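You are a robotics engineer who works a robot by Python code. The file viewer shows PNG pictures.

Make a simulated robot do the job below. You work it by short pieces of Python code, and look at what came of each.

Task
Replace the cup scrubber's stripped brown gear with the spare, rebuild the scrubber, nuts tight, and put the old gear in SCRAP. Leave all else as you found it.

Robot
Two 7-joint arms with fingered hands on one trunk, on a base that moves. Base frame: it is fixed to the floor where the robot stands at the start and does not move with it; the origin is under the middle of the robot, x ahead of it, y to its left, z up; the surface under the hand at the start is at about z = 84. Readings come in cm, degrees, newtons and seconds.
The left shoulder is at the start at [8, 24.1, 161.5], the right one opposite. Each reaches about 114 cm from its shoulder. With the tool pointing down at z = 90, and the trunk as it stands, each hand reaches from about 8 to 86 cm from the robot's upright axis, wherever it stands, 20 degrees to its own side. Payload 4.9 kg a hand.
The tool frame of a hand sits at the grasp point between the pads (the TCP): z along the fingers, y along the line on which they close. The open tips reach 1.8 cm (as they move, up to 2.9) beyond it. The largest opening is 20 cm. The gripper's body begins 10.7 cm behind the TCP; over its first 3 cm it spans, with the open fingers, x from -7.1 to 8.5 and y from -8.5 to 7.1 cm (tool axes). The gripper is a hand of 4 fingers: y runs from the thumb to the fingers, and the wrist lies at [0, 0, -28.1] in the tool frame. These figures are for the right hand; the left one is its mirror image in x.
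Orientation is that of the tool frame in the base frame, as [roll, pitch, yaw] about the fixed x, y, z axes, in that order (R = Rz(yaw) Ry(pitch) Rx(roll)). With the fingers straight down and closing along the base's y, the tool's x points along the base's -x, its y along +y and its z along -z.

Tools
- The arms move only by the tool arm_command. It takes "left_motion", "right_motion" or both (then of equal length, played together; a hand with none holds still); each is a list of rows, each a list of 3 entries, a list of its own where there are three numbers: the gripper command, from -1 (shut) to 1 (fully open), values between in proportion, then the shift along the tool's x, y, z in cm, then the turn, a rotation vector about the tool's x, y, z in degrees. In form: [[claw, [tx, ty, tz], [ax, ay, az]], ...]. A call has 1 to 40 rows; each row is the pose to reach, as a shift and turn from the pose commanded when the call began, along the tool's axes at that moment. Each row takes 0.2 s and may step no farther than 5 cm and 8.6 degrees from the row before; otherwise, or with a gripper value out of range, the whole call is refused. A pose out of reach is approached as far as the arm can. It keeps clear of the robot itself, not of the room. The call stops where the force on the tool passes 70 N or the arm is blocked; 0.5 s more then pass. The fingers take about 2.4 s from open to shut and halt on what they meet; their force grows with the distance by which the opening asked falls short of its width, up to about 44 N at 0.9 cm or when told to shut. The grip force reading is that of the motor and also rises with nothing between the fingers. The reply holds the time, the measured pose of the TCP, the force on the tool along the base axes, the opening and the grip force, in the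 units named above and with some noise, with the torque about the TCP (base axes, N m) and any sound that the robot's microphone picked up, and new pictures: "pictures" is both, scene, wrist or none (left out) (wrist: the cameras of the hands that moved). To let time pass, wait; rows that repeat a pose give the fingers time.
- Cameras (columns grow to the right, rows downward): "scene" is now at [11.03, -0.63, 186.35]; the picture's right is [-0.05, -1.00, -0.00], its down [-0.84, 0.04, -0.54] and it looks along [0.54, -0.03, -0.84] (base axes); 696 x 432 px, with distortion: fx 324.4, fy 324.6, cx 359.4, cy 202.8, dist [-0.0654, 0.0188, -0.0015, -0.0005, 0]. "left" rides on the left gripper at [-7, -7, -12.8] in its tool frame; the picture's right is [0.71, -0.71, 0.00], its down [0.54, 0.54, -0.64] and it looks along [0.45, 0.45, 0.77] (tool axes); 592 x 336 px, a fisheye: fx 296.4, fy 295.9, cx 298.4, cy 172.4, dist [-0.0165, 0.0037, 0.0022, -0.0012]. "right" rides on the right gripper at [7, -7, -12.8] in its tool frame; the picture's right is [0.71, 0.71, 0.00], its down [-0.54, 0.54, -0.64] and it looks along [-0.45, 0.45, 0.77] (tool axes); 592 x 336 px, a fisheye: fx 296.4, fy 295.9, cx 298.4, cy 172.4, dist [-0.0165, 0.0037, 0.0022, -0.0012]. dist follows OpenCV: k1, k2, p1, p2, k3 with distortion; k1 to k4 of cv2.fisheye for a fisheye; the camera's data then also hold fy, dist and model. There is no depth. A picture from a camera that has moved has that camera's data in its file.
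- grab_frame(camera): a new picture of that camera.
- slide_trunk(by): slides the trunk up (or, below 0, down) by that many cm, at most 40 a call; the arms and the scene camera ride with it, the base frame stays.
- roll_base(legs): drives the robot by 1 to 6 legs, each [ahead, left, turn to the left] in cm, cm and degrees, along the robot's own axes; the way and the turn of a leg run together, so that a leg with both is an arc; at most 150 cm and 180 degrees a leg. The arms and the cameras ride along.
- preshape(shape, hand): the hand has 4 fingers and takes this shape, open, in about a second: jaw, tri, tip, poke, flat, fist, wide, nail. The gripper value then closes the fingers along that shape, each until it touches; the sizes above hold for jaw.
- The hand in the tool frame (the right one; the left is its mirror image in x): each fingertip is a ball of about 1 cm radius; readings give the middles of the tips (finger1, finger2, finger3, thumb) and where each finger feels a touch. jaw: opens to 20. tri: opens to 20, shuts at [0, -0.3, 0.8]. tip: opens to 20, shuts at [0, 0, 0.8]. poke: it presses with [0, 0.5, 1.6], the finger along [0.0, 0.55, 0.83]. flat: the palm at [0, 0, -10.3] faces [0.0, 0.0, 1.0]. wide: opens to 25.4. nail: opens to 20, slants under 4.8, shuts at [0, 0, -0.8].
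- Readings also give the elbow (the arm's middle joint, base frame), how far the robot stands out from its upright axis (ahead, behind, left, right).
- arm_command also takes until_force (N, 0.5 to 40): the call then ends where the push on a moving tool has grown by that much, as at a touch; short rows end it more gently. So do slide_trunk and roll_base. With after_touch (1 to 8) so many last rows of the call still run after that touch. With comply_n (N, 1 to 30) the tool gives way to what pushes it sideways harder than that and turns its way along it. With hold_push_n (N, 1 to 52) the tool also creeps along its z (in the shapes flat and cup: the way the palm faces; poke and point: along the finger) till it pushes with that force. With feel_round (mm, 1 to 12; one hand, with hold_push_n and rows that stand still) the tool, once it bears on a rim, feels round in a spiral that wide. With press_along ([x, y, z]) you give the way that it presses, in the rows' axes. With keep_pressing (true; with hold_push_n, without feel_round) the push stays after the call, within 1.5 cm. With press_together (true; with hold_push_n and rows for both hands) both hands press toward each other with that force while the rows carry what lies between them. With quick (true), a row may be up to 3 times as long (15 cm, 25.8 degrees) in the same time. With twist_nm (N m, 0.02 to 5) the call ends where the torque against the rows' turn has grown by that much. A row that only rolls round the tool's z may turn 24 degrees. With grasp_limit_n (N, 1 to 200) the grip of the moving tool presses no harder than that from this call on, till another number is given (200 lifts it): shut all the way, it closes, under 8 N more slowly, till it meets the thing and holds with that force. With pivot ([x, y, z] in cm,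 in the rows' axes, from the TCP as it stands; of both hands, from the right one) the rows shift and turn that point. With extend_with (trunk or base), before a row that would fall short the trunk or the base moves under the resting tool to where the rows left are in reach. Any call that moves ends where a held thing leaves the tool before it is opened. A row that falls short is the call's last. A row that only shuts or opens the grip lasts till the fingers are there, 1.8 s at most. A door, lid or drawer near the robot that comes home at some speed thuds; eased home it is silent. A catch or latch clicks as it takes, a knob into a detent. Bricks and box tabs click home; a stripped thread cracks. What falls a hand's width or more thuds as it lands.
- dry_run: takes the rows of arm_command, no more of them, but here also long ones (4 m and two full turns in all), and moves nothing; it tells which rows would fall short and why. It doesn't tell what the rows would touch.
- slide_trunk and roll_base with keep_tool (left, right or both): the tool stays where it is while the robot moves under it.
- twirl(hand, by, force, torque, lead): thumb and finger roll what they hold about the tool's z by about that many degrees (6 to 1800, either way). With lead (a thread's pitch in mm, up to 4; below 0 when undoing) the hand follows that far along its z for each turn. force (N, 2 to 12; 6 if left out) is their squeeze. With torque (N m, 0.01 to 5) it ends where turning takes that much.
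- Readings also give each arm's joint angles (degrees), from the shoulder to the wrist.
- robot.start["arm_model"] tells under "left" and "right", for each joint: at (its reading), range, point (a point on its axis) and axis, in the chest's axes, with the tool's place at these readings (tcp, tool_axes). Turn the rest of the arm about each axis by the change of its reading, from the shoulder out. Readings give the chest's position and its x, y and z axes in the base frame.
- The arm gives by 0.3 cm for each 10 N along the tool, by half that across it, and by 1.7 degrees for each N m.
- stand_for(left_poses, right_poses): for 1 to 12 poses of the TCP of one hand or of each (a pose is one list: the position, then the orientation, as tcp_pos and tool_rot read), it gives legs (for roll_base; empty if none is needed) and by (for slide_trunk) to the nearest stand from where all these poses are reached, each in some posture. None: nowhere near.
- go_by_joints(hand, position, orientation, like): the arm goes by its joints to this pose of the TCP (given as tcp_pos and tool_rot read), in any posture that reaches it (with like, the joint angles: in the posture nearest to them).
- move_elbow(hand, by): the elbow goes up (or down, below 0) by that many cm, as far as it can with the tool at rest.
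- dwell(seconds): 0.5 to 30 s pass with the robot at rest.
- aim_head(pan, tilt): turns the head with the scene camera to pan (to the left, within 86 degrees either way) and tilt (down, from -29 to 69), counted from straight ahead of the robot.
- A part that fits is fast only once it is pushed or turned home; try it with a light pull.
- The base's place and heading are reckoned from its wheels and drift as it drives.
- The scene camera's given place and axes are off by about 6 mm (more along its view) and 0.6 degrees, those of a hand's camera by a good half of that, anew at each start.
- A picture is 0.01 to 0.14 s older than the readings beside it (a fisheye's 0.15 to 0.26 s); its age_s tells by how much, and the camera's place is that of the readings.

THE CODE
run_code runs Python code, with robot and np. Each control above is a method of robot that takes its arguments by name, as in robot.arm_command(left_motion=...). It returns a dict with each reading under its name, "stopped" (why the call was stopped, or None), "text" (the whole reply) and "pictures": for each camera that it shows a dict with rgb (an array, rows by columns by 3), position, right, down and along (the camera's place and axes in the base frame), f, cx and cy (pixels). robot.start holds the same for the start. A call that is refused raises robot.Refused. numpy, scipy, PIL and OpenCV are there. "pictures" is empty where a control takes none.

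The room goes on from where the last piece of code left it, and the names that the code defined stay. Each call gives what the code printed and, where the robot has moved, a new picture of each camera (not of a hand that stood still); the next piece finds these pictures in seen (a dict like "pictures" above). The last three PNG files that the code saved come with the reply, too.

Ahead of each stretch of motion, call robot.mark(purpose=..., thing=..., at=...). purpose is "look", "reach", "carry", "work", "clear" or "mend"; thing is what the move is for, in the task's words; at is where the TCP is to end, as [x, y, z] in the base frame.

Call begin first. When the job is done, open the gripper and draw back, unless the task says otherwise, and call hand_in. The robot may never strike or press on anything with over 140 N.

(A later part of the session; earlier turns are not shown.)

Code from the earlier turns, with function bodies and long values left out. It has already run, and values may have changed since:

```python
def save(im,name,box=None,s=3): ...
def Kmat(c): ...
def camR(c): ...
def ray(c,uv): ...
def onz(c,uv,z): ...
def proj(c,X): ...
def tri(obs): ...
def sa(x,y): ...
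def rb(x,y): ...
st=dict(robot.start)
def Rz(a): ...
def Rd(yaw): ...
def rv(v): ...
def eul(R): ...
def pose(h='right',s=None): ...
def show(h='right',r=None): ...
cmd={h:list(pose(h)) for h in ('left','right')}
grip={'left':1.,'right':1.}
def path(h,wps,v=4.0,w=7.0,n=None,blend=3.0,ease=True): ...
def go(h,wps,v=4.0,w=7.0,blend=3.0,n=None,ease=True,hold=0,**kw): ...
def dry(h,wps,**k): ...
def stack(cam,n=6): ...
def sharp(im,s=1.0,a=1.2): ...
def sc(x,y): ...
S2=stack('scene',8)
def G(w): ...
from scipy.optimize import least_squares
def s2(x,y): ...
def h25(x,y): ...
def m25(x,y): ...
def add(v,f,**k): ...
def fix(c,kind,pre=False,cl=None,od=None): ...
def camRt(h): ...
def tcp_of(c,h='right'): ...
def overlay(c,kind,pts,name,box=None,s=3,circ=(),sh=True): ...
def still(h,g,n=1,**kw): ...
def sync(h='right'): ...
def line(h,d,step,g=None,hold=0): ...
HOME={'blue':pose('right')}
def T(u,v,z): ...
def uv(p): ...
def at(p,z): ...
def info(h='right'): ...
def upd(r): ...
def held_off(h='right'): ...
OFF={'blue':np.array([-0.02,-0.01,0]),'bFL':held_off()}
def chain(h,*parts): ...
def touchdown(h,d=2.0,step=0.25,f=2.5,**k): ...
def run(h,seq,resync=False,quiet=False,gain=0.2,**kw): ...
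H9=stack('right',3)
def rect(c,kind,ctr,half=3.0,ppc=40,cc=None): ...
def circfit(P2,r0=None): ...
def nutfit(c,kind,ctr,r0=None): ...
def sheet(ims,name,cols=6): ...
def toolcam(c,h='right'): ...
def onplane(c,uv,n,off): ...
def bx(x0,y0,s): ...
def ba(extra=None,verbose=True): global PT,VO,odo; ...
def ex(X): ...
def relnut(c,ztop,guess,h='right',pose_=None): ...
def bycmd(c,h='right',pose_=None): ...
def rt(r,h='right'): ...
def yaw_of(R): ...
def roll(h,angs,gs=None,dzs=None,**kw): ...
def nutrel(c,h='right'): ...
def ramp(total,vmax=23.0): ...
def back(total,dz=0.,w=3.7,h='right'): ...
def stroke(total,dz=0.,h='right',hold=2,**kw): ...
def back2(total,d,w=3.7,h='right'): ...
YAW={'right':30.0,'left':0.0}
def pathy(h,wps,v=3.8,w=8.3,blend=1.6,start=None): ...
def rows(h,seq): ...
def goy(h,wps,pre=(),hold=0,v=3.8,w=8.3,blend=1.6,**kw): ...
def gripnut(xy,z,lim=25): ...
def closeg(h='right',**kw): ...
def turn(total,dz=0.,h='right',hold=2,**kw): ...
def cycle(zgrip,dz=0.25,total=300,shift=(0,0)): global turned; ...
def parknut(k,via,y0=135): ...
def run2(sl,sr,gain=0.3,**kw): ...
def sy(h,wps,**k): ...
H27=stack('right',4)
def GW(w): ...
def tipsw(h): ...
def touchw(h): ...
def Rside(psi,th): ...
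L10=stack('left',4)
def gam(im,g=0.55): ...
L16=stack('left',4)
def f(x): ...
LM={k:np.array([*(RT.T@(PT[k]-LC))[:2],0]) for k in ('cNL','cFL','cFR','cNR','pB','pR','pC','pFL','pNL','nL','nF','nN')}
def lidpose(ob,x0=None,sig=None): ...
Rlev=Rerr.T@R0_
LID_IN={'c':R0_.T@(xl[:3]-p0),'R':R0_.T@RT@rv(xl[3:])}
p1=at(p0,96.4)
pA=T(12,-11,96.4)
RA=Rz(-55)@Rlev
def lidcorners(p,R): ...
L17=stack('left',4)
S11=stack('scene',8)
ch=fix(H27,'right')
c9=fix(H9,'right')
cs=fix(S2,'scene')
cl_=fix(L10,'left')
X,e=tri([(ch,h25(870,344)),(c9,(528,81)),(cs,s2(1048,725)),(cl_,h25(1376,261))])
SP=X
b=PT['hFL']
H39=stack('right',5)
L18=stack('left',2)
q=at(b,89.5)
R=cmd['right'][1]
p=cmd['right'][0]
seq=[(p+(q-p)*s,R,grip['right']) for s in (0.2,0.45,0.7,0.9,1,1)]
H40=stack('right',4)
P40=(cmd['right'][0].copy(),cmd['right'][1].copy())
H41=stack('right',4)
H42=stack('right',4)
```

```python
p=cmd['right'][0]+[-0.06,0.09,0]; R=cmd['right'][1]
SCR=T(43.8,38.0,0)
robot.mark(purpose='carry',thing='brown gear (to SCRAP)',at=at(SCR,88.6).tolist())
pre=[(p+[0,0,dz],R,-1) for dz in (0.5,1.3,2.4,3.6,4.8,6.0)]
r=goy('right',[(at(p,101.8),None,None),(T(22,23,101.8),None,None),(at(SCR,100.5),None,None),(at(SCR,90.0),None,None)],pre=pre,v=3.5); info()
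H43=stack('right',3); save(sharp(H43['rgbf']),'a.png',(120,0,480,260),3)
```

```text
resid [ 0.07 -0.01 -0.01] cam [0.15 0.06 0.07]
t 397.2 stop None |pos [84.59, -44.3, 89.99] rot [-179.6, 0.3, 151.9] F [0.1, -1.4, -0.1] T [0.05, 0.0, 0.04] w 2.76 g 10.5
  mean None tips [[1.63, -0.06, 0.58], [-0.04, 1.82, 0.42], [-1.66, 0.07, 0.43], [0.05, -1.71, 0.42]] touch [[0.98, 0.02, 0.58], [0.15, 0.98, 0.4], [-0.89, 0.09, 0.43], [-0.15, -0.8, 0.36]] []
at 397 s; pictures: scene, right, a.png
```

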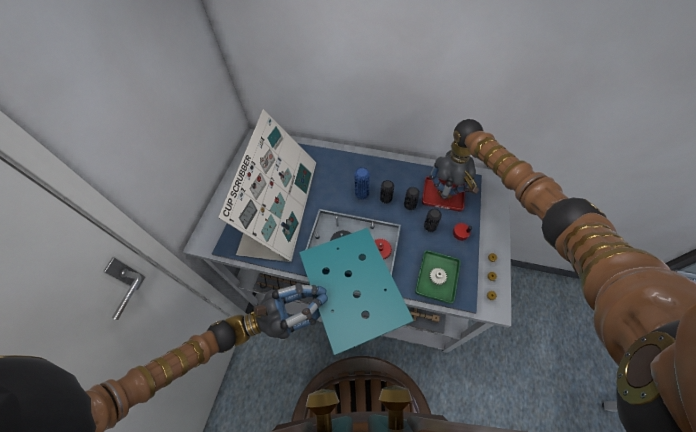

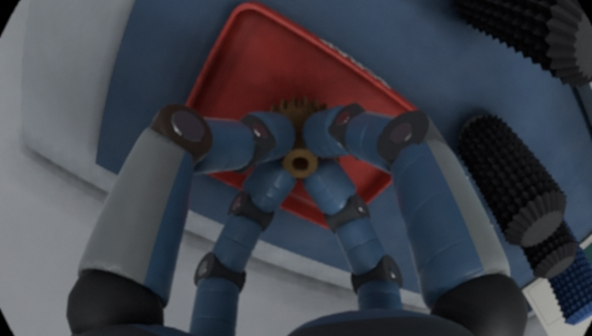

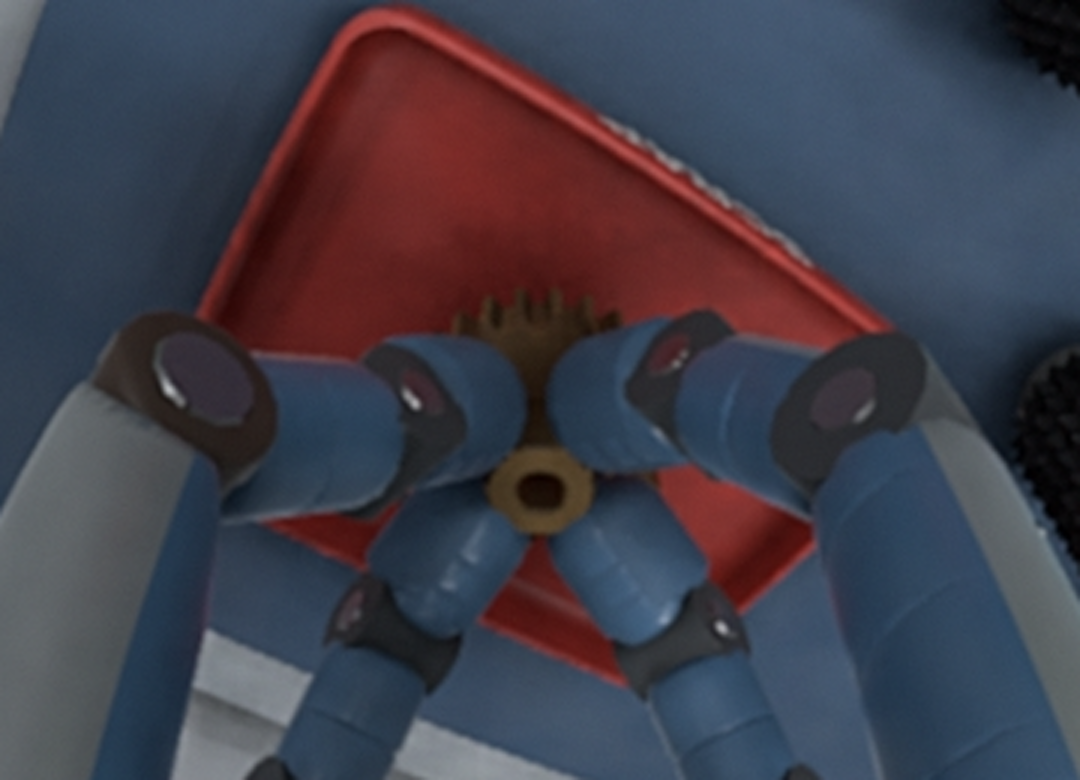

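```python
touchdown('right',d=2.2,step=0.22)
robot.mark(purpose='clear',thing='brown gear',at=at(SCR,99).tolist())
still('right',G(3.6),2,quiet=True)
c=stack('right',2); save(sharp(c['rgbf']),'b.png',(120,0,480,260),2)
p=cmd['right'][0]
robot.mark(purpose='reach',thing='spare gear',at=at(SP,88.7).tolist())
r=goy('right',[(at(p,99),None,None),(at(SP,99),None,None),(at(SP,91.8),None,None)],hold=1,gain=0.35)
H44=stack('right',5)
overlay(bycmd(H44),'right',[SP],'a.png',(200,40,400,220),6,circ=[(SP,0.9),(at(SP,86.4),2.8)])
```

```text
t 399.7 stop stopped in row 10 (right hand): the force on the tool changed by as much as was asked; the commanded pose now lies on the row's line, as far along as the tool got |pos [84.53, -44.4, 88.24] rot [-179.6, 0.3, 151.9] F [-0.3, 0.2, 0.8] T [-0.02, 0.01, 0.0] w 2.79 g 13.0
  resid [-0.1  -0.25 -0.01] cam [0.17 0.   0.02]
t 404.7 stop None |pos [53.61, -36.59, 91.79] rot [-179.9, 0.0, 152.0] F [0.1, -1.1, -0.5] T [-0.01, 0.07, 0.0] w 3.66 g 0.0
at 405 s; pictures: scene, right, b.png, a.png
```

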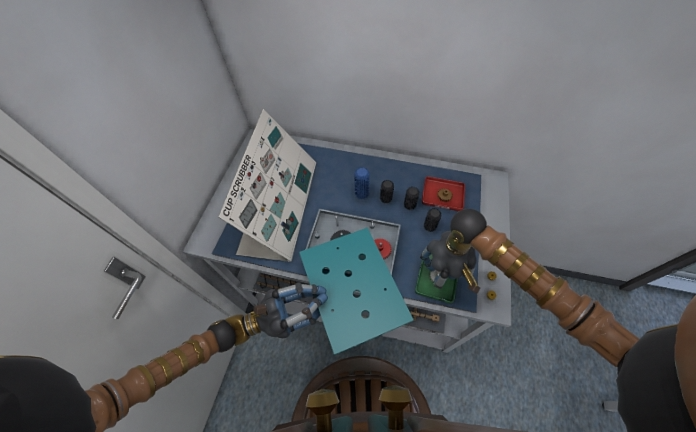

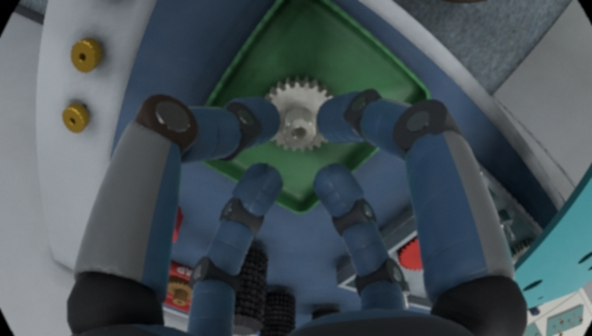

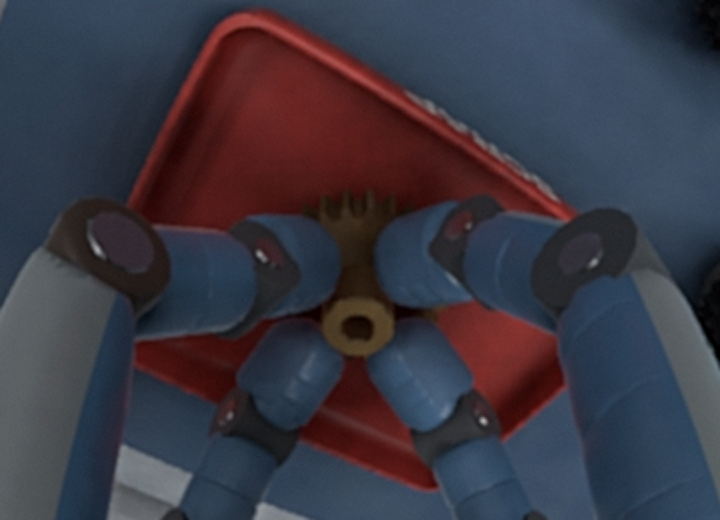

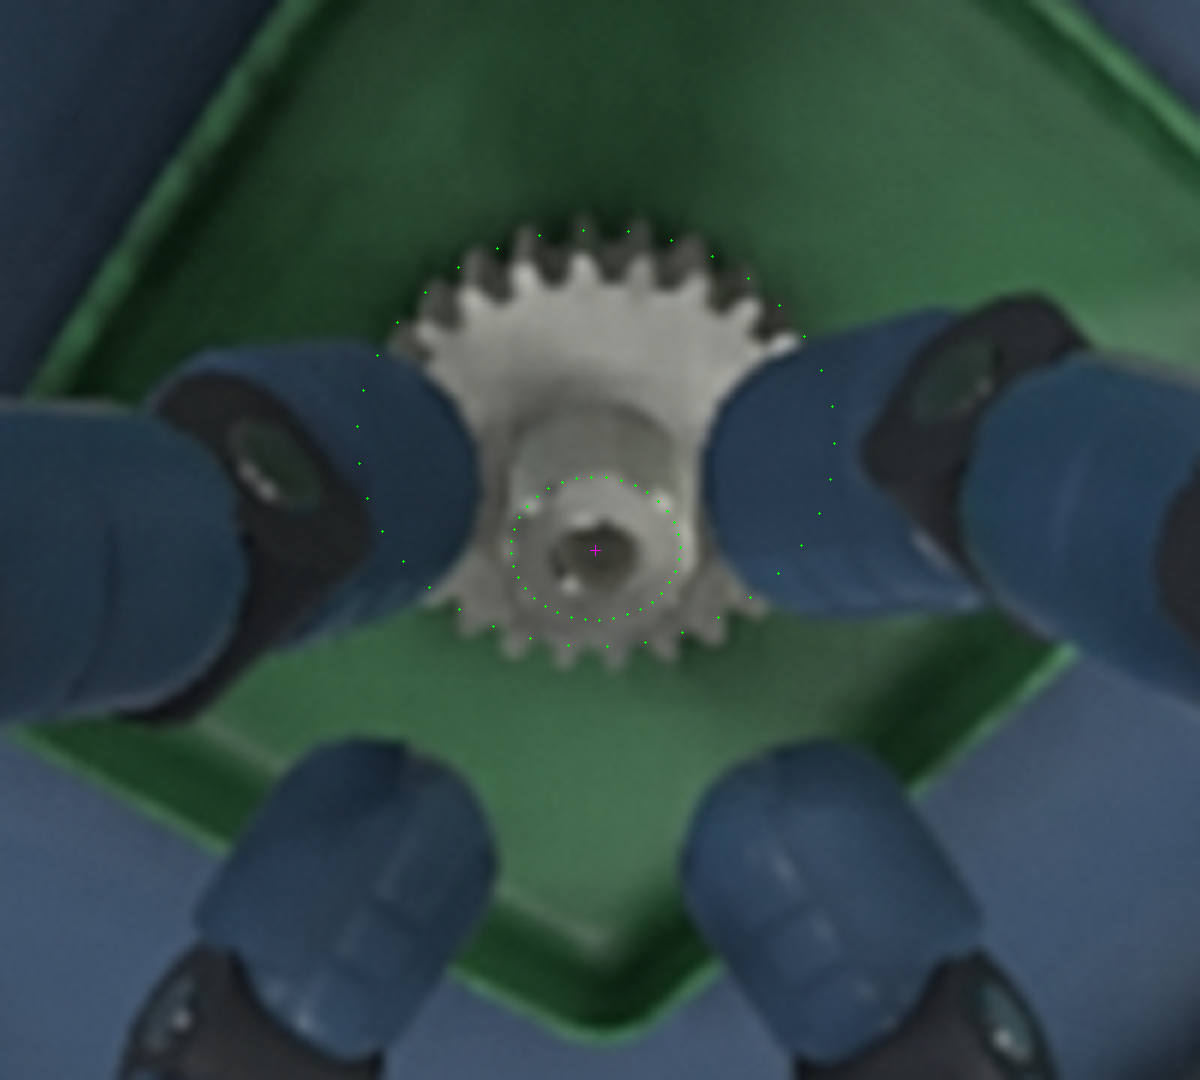

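```python
q=at(SP,88.6)+[0.05,0.0,0]; R=cmd['right'][1]; p=cmd['right'][0]
seq=[(p+(q-p)*s,R,G(3.3)) for s in (0.25,0.5,0.75,0.9,1,1)]
run('right',seq,gain=0.3,until_force=3)
H45=stack('right',4)
closeg(grasp_limit_n=15); show(); info(); OFF['spare']=held_off()
robot.mark(purpose='carry',thing='spare gear',at=at(PT['hFL'],89.7).tolist())
p=cmd['right'][0]
r=goy('right',[(at(p,101.8),None,None),(T(36,17,101.8),None,None),(T(22,22,101.8),None,None),(at(b,101.5),None,None),(at(b,97.0),None,None)],pre=line('right',[0,0,1.6],0.8),v=3.5,hold=1,gain=0.3); info()
H46=stack('right',6); L19=stack('left',4)
save(np.hstack([gam(sharp(x['rgbf']),0.7)[30:220,220:380] for x in (H43,H45,H46)]),'a.png',None,3.3)
overlay(H46,'right',[PT['pB'],PT['hB'],PT['pFL']],'c.png',(100,0,500,300),3)
save(gam(sharp(L19['rgbf']),0.7),'b.png',(0,0,260,230),4)
```

```text
resid [ 0.02 -0.07 -0.08] cam [0.17 0.12 0.06]
t 406.8 stop None |pos [53.78, -36.41, 88.52] rot [-179.9, 0.0, 152.0] F [-0.5, -0.4, 0.4] T [-0.02, 0.02, 0.01] w 3.37 g 0.1
  grip w 1.69 g 15.0 off(world) [-0.02 -0.05  0.  ] F [0.02, 0.01, 0.96]
t 408.5 stop None |pos [53.79, -36.41, 88.51] rot [-179.9, 0.0, 152.0] F [-0.2, 0.1, 1.2] T [-0.03, 0.03, 0.0] w 1.69 g 15.0
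  mean [0.02, 0.01, 0.96] tips [[1.59, -0.04, 0.77], [0.1, 1.61, 0.71], [-1.61, -0.01, 0.78], [-0.03, -1.72, 0.69]] touch [[1.05, -0.19, 0.9], [0.16, 0.92, 0.81], [-0.88, -0.02, 0.78], [-0.1, -1.02, 0.67]] []
  resid [ 0.11 -0.23 -0.17] cam [ 0.26  0.09 -0.15]
t 413.9 stop None |pos [73.77, -4.96, 96.83] rot [-179.9, 0.0, 152.0] F [0.0, -0.4, -0.2] T [-0.03, -0.03, 0.0] w 1.61 g 14.5
  mean None tips [[1.63, 0.05, 0.74], [0.01, 1.61, 0.87], [-1.61, -0.01, 0.78], [-0.03, -1.72, 0.69]] touch [[0.89, -0.16, 0.72], [0.03, 0.84, 0.75], [-0.97, 0.04, 0.94], [-0.15, -1.05, 0.69]] []
at 414 s; pictures: scene, right, a.png, c.png, b.png
```

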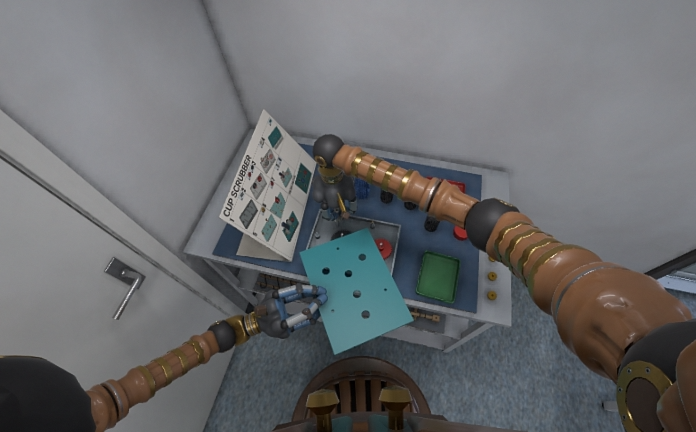

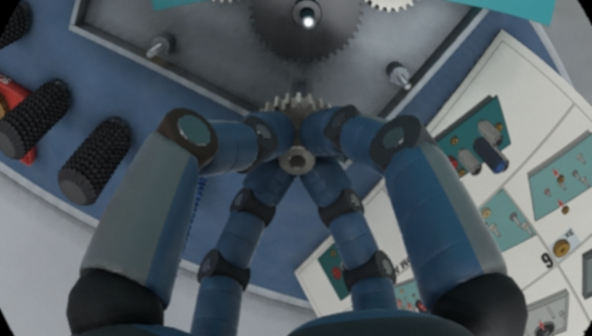

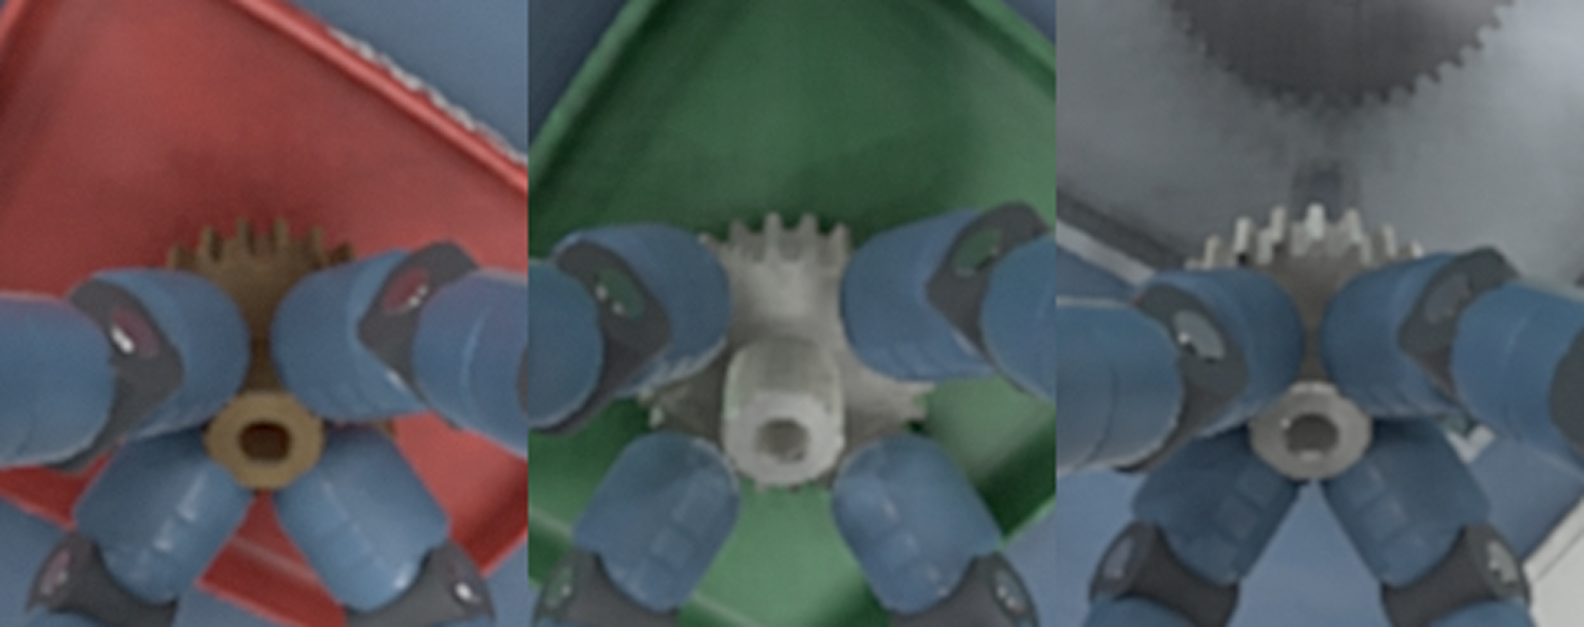

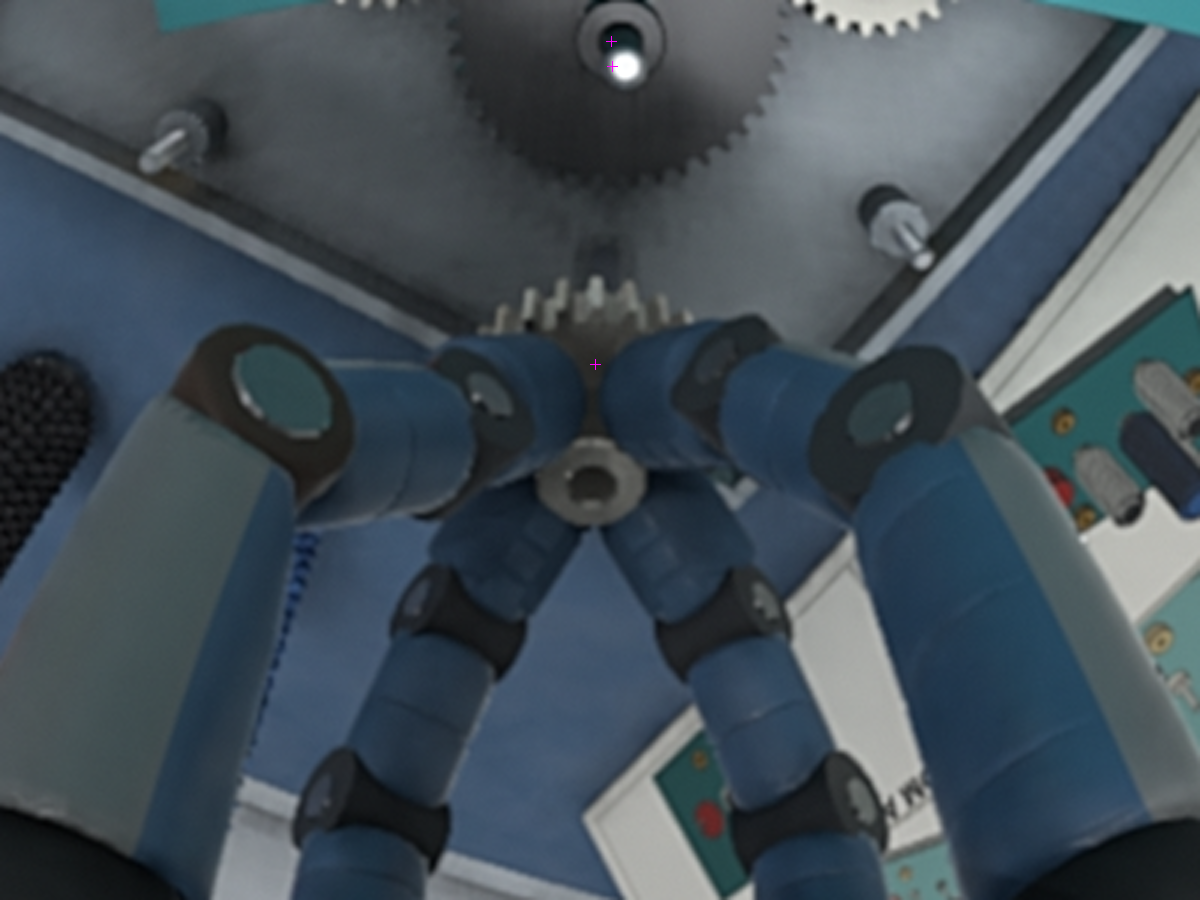

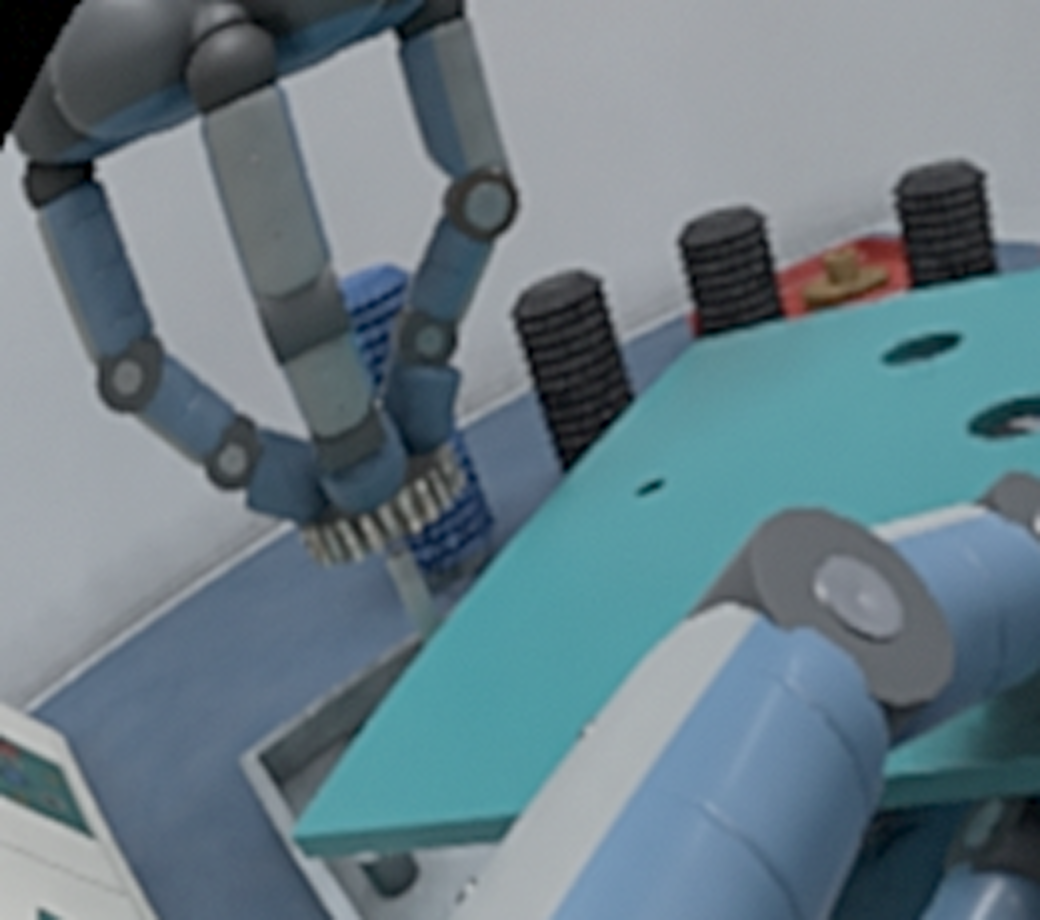

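```python
def handfix(c,fn,d,h='right',zprior=0.12):
    p,R=cmd[h]
    def f(x):
        cc=fix(bycmd(c,h,(p+x[:3],rv(x[3:])@R)),h)
        return np.r_[((proj(cc,[PT[k] for k in d])-np.array([fn(*a) for a in d.values()]))/0.5).ravel(),x[:2]/0.4,x[2]/zprior,x[3:]/0.15]
    s=least_squares(f,np.zeros(6)); print('hand offset',s.x,'res',s.fun[:-6].round(1)); return s.x
x39=None
c0=cmd['right']
cmd['right']=[P40[0],P40[1]]; x40=handfix(H40,bx(220,30,3.3),dict(pB=(300,108),pFL=(264,568),hFL=(266,430)))
cmd['right']=c0
x=handfix(H46,bx(100,0,3),dict(pB=(624,66),hB=(621,42),sF=(148,164),sL=(923,260)))
tcam=toolcam(H46)
for c_,uvp in (('brown',bx(220,30,3.3)(265,440)),('spare',bx(220,30,3.3)(255,433))):
    print(c_,[onz(tcam,uvp,z) for z in (-0.1,0.1,0.3)])
print(cmd['right'][0],HOME['gear'][0],OFF['gear'],held_off())
```

```text
hand offset [ 0.22 -0.06 -0.   -0.02  0.    0.03] res [-0.2  0.1  0.7  0.1 -0.5 -0.2]
hand offset [ 0.27 -0.12 -0.22 -0.09  0.01 -0.08] res [ 0.6  1.   0.7 -0.  -0.3 -0.5 -1.5 -1. ]
brown [array([ 0.07,  0.1 , -0.1 ]), array([-0.04,  0.21,  0.1 ]), array([-0.15,  0.32,  0.3 ])]
spare [array([ 0.05, -0.12, -0.1 ]), array([-0.06, -0.01,  0.1 ]), array([-0.17,  0.09,  0.3 ])]
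[73.72 -4.75 96.95] [73.66 -4.73 89.5 ] [0.01 0.09 0.  ] [ 0.01 -0.05  0.  ]
at 414 s; pictures: none, as the robot has not moved
```

```python
cs=stack('scene',6); cr=stack('right',4); cl_=stack('left',4)
save(sharp(cs['rgbf']),'s.png',None,2); save(sharp(cr['rgbf']),'r.png',None,2.5); save(sharp(cl_['rgbf']),'l.png',None,2.5)
print(LM, LID_IN)
```

```text
{'cNL': array([-15.6 , -11.15,   0.  ]), 'cFL': array([-15.63,  11.16,   0.  ]), 'cFR': array([15.58, 11.04,  0.  ]), 'cNR': array([ 15.66, -11.06,   0.  ]), 'pB': array([-3.53, -0.  ,  0.  ]), 'pR': array([3.01, 0.01, 0.  ]), 'pC': array([ 9.24, -0.03,  0.  ]), 'pFL': array([-6.84,  5.7 ,  0.  ]), 'pNL': array([-6.87, -5.69,  0.  ]), 'nL': array([-12.3,   0. ,   0. ]), 'nF': array([4.96, 7.8 , 0.  ]), 'nN': array([ 4.97, -7.81,  0.  ])} {'c': array([0.22, 0.3 , 9.58]), 'R': array([[ 0.65,  0.03, -0.76],
       [-0.76,  0.03, -0.65],
       [ 0.  ,  1.  ,  0.04]])}
at 414 s; pictures: s.png, r.png, l.png
```

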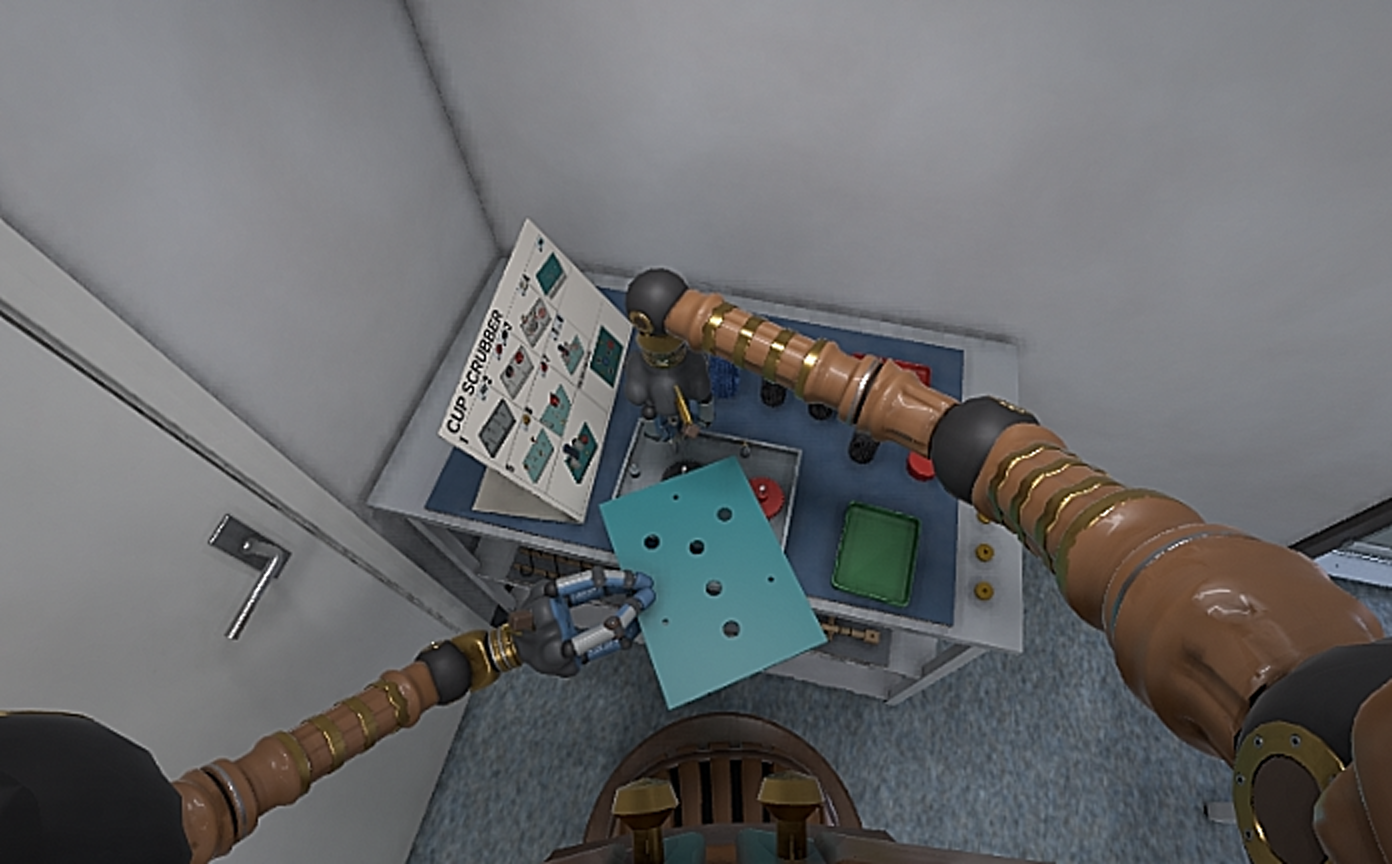

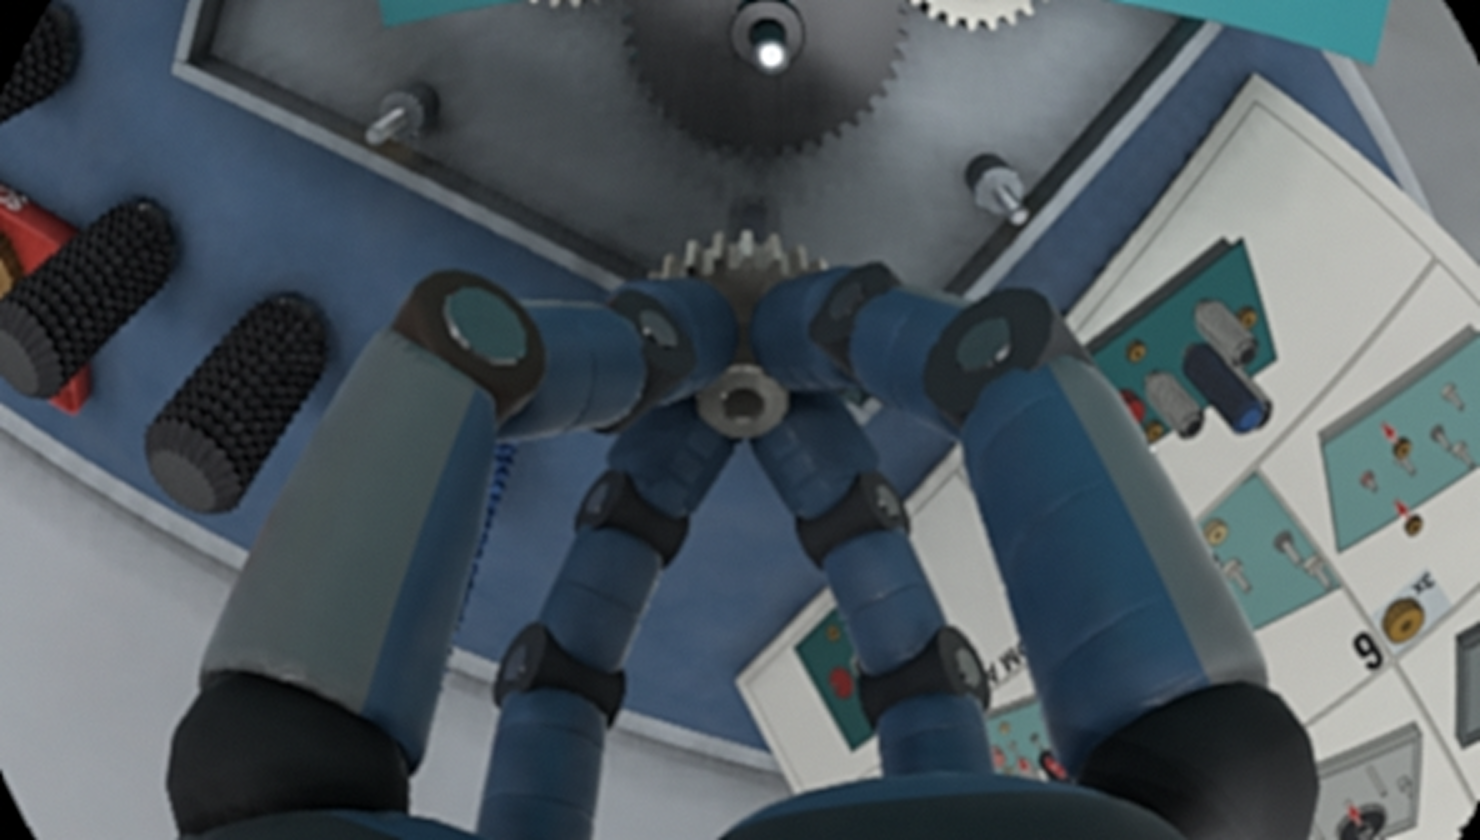

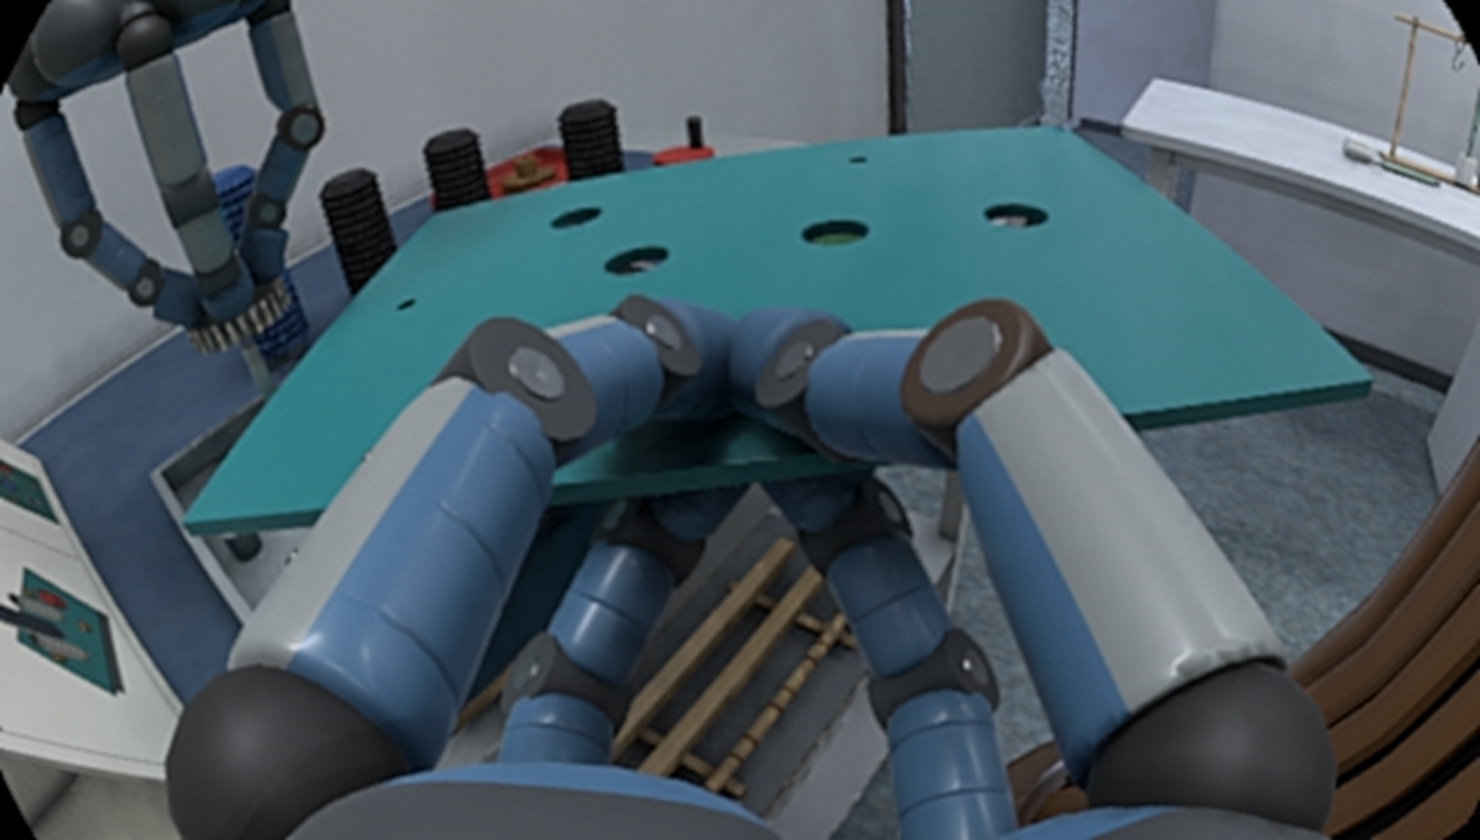

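```python
robot.mark(purpose='carry',thing='spare gear',at=[73.58,-4.52,89.7])
p,R=cmd['right']; q=np.array([73.58,-4.53,96.7]); R1=Rd(-32.5)
seq=[((p+q)/2,Rd(-30.2),-1),(q,R1,-1)]+[(at(q,z),R1,-1) for z in np.arange(96.4,94.5,-0.3)]
r=run('right',seq,until_force=2.5,gain=0); YAW['right']=-32.5; info(); print(cmd['right'][0])
```

```text
t 416.5 stop stopped in row 9 (right hand): the force on the tool changed by as much as was asked; the commanded pose now lies on the row's line, as far along as the tool got |pos [73.55, -4.61, 94.72] rot [-180.0, 0.4, 147.6] F [0.6, 0.9, 0.0] T [0.01, -0.04, 0.02] w 1.61 g 15.1
  mean None tips [[1.63, 0.05, 0.74], [0.01, 1.61, 0.87], [-1.61, -0.01, 0.78], [-0.03, -1.72, 0.69]] touch [[0.91, -0.1, 0.84], [0.0, 0.86, 0.78], [-0.99, -0.05, 0.78], [-0.08, -1.03, 0.61]] []
[73.58 -4.53 94.7 ]
at 417 s; pictures: scene, right
```

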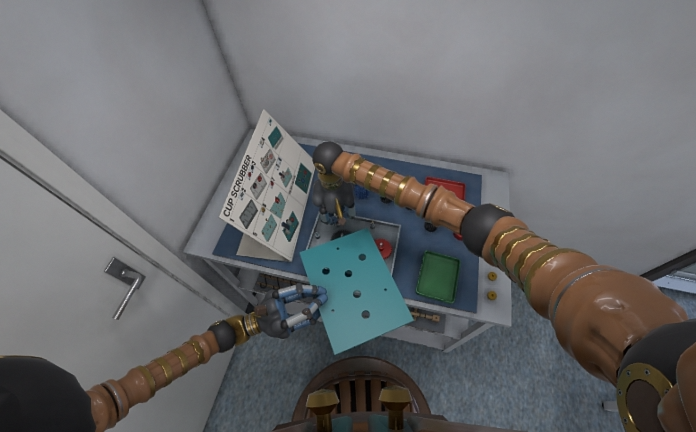

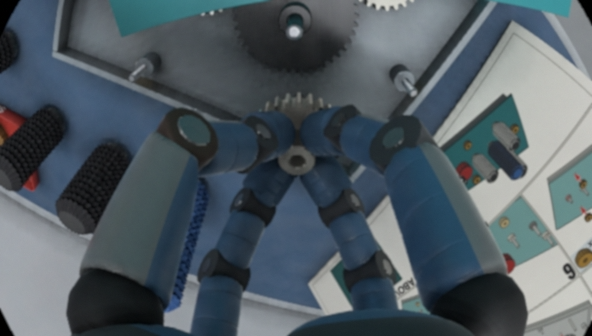

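```python
cr=stack('right',4); cl_=stack('left',6)
save(sharp(cr['rgbf']),'r.png',(230,60,360,200),7); save(sharp(cl_['rgbf']),'l.png',(40,80,170,200),7)
print(st['text'][:900])
```

```text
time: 416.5
left_tcp_pos: [46.11, -0.22, 96.39]
left_tool_rot: [-86.2, 49.4, -158.2]
left_contact_force: [-0.2, -0.1, -4.4]
left_ft_torque: [0.37, 0.14, -0.02]
left_width: 1.29
left_grasp_force: 43.9
left_shape: jaw
left_fingertips: [[-0.67, 0.42, 0.63], [0.7, 1.63, 0.32], [1.63, 0.37, 0.38], [0.0, -0.49, 0.4]]
left_touch: [[-0.31, 0.4, 0.58], [0.29, 1.11, 0.93], [1.21, 0.14, 0.85], [0.04, -0.07, 0.49]]
left_joint angles: [-80.8, -43.1, 29.0, 82.3, -13.2, 54.1, 158.4]
left_elbow: [14.27, 42.08, 126.43]
right_tcp_pos: [73.55, -4.61, 94.72]
right_tool_rot: [-180.0, 0.4, 147.6]
right_contact_force: [0.6, 0.9, 0.0]
right_ft_torque: [0.01, -0.04, 0.02]
right_width: 1.61
right_grasp_force: 15.1
right_shape: jaw
right_fingertips: [[1.63, 0.05, 0.74], [0.01, 1.61, 0.87], [-1.61, -0.01, 0.78], [-0.03, -1.72, 0.69]]
right_touch: [[0.91, -0.1, 0.84], [0.0, 0.86, 0.78], [-0.99, -0.05, 0.78], [-0.08,
at 417 s; pictures: r.png, l.png
```

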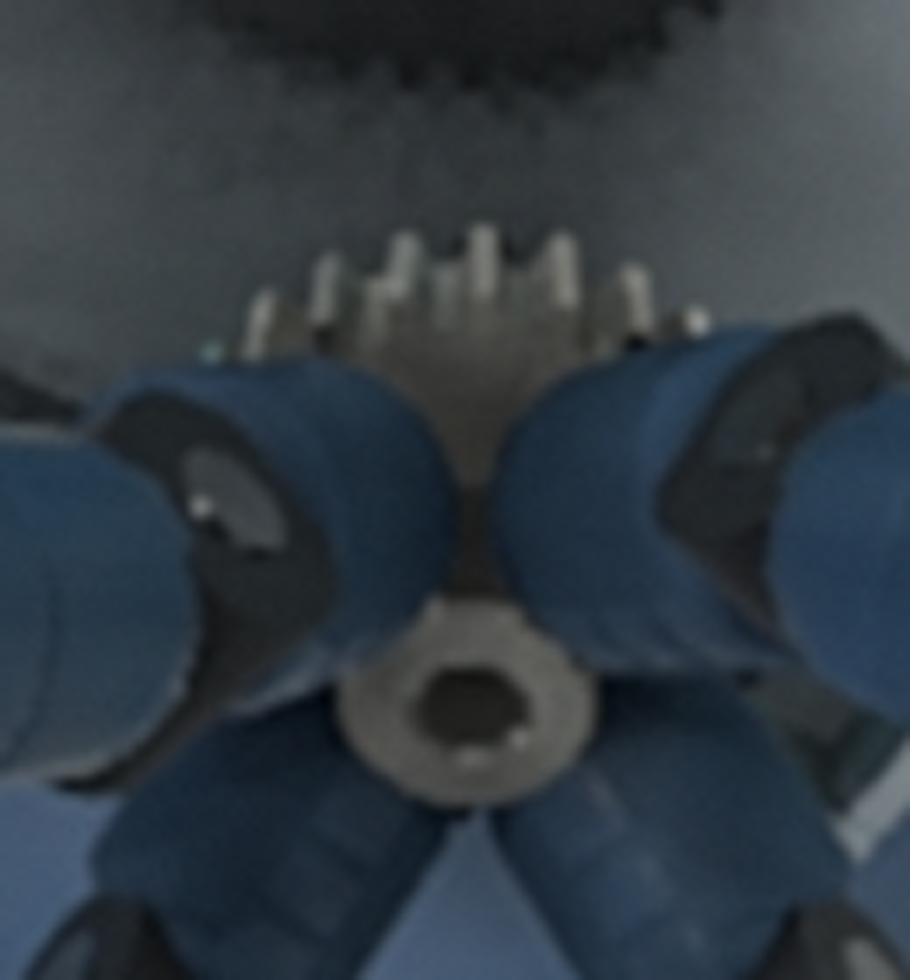

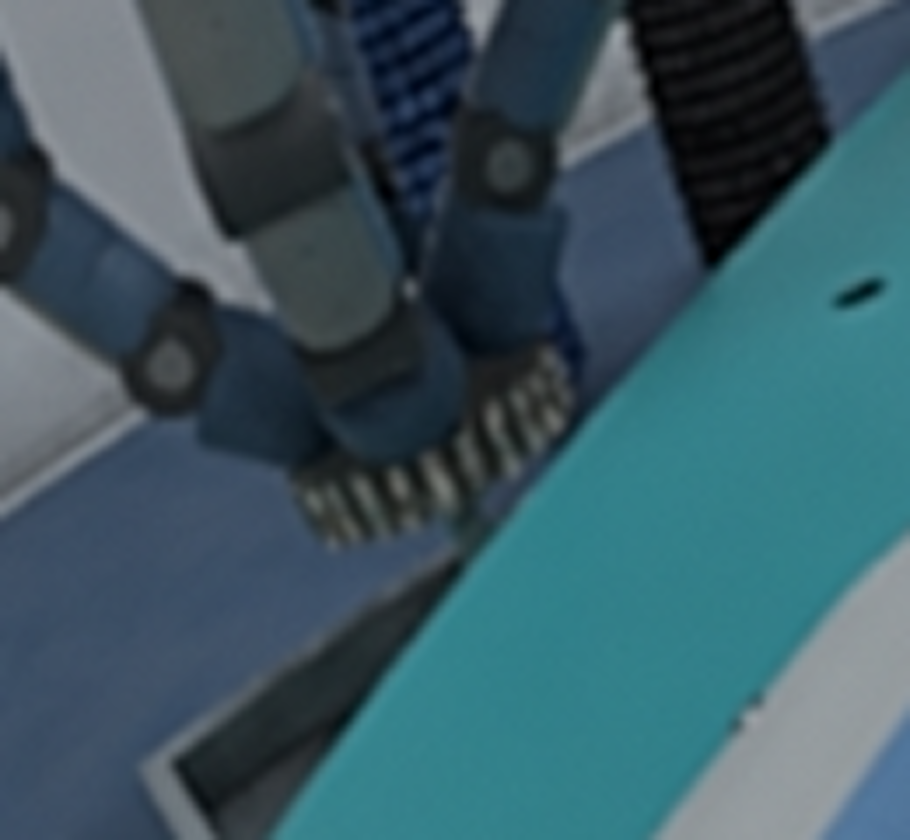

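```python
q=np.array([73.61,-4.48,94.7]); R1=Rd(-32.5)
seq=[(at(q,z),R1,-1) for z in list(np.arange(94.3,91.2,-0.45))+list(np.arange(91.2,89.2,-0.25))]
r=run('right',seq,until_force=7,gain=0); info(); print(cmd['right'][0])
cr=stack('right',4); save(sharp(cr['rgbf']),'r.png',(200,20,400,200),5)
```

```text
t 420.0 stop None |pos [73.59, -4.54, 89.66] rot [-180.0, 0.4, 147.6] F [0.0, -1.3, 2.8] T [0.04, -0.01, 0.02] w 1.58 g 15.0
  mean None tips [[1.63, 0.05, 0.74], [-0.03, 1.47, 0.82], [-1.6, -0.14, 0.78], [-0.03, -1.72, 0.69]] touch [[0.86, -0.1, 0.84], [0.06, 0.84, 0.81], [-1.02, -0.03, 0.71], [-0.07, -1.02, 0.66]] []
[73.61 -4.48 89.45]
at 420 s; pictures: scene, right, r.png
```

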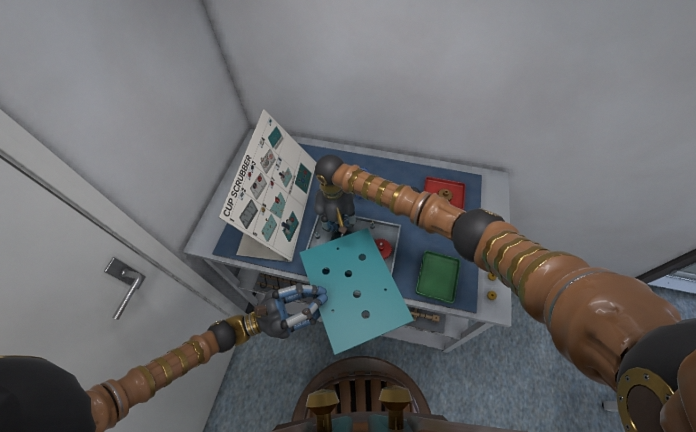

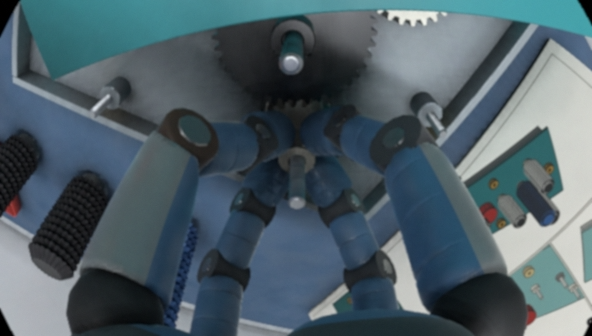

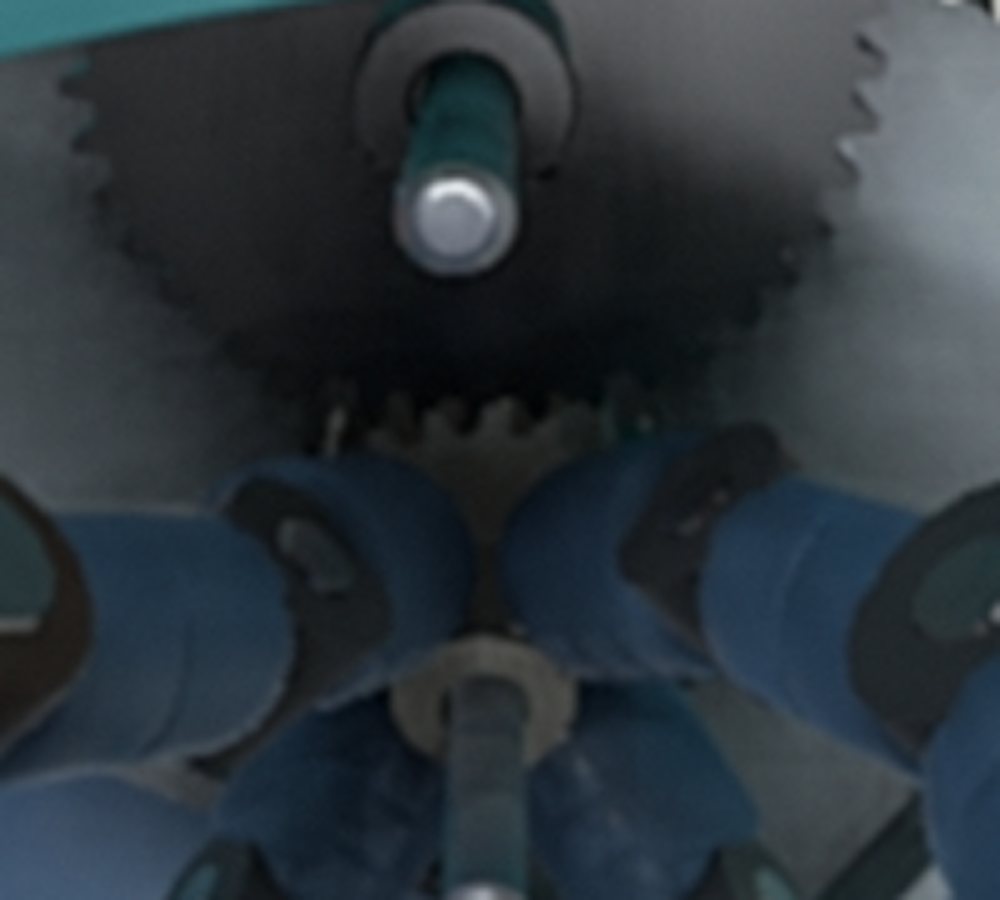

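```python
robot.mark(purpose='work',thing='spare gear',at=[73.6,-4.52,89.5])
r=run('right',line('right',[0,-0.04,-0.5],0.17,hold=1),until_force=8,gain=0); info(); print(cmd['right'][0])
cr=stack('right',4); save(gam(sharp(cr['rgbf'])),'r.png',(200,20,400,220),5)
```

```text
t 421.3 stop stopped in row 4 (right hand): the force on the tool changed by as much as was asked; the commanded pose now lies on the row's line, as far along as the tool got |pos [73.62, -4.53, 89.66] rot [-180.0, 0.4, 147.6] F [-0.4, -0.3, -0.5] T [0.04, 0.0, 0.01] w 1.65 g 14.9
  mean None tips [[1.63, 0.05, 0.74], [-0.03, 1.47, 0.82], [-1.6, -0.14, 0.78], [-0.03, -1.72, 0.69]] touch [[0.87, -0.12, 0.77], [0.05, 0.88, 0.78], [-1.01, 0.02, 0.77], [-0.16, -1.03, 0.66]] []
[73.61 -4.48 89.45]
at 421 s; pictures: scene, r.png
```

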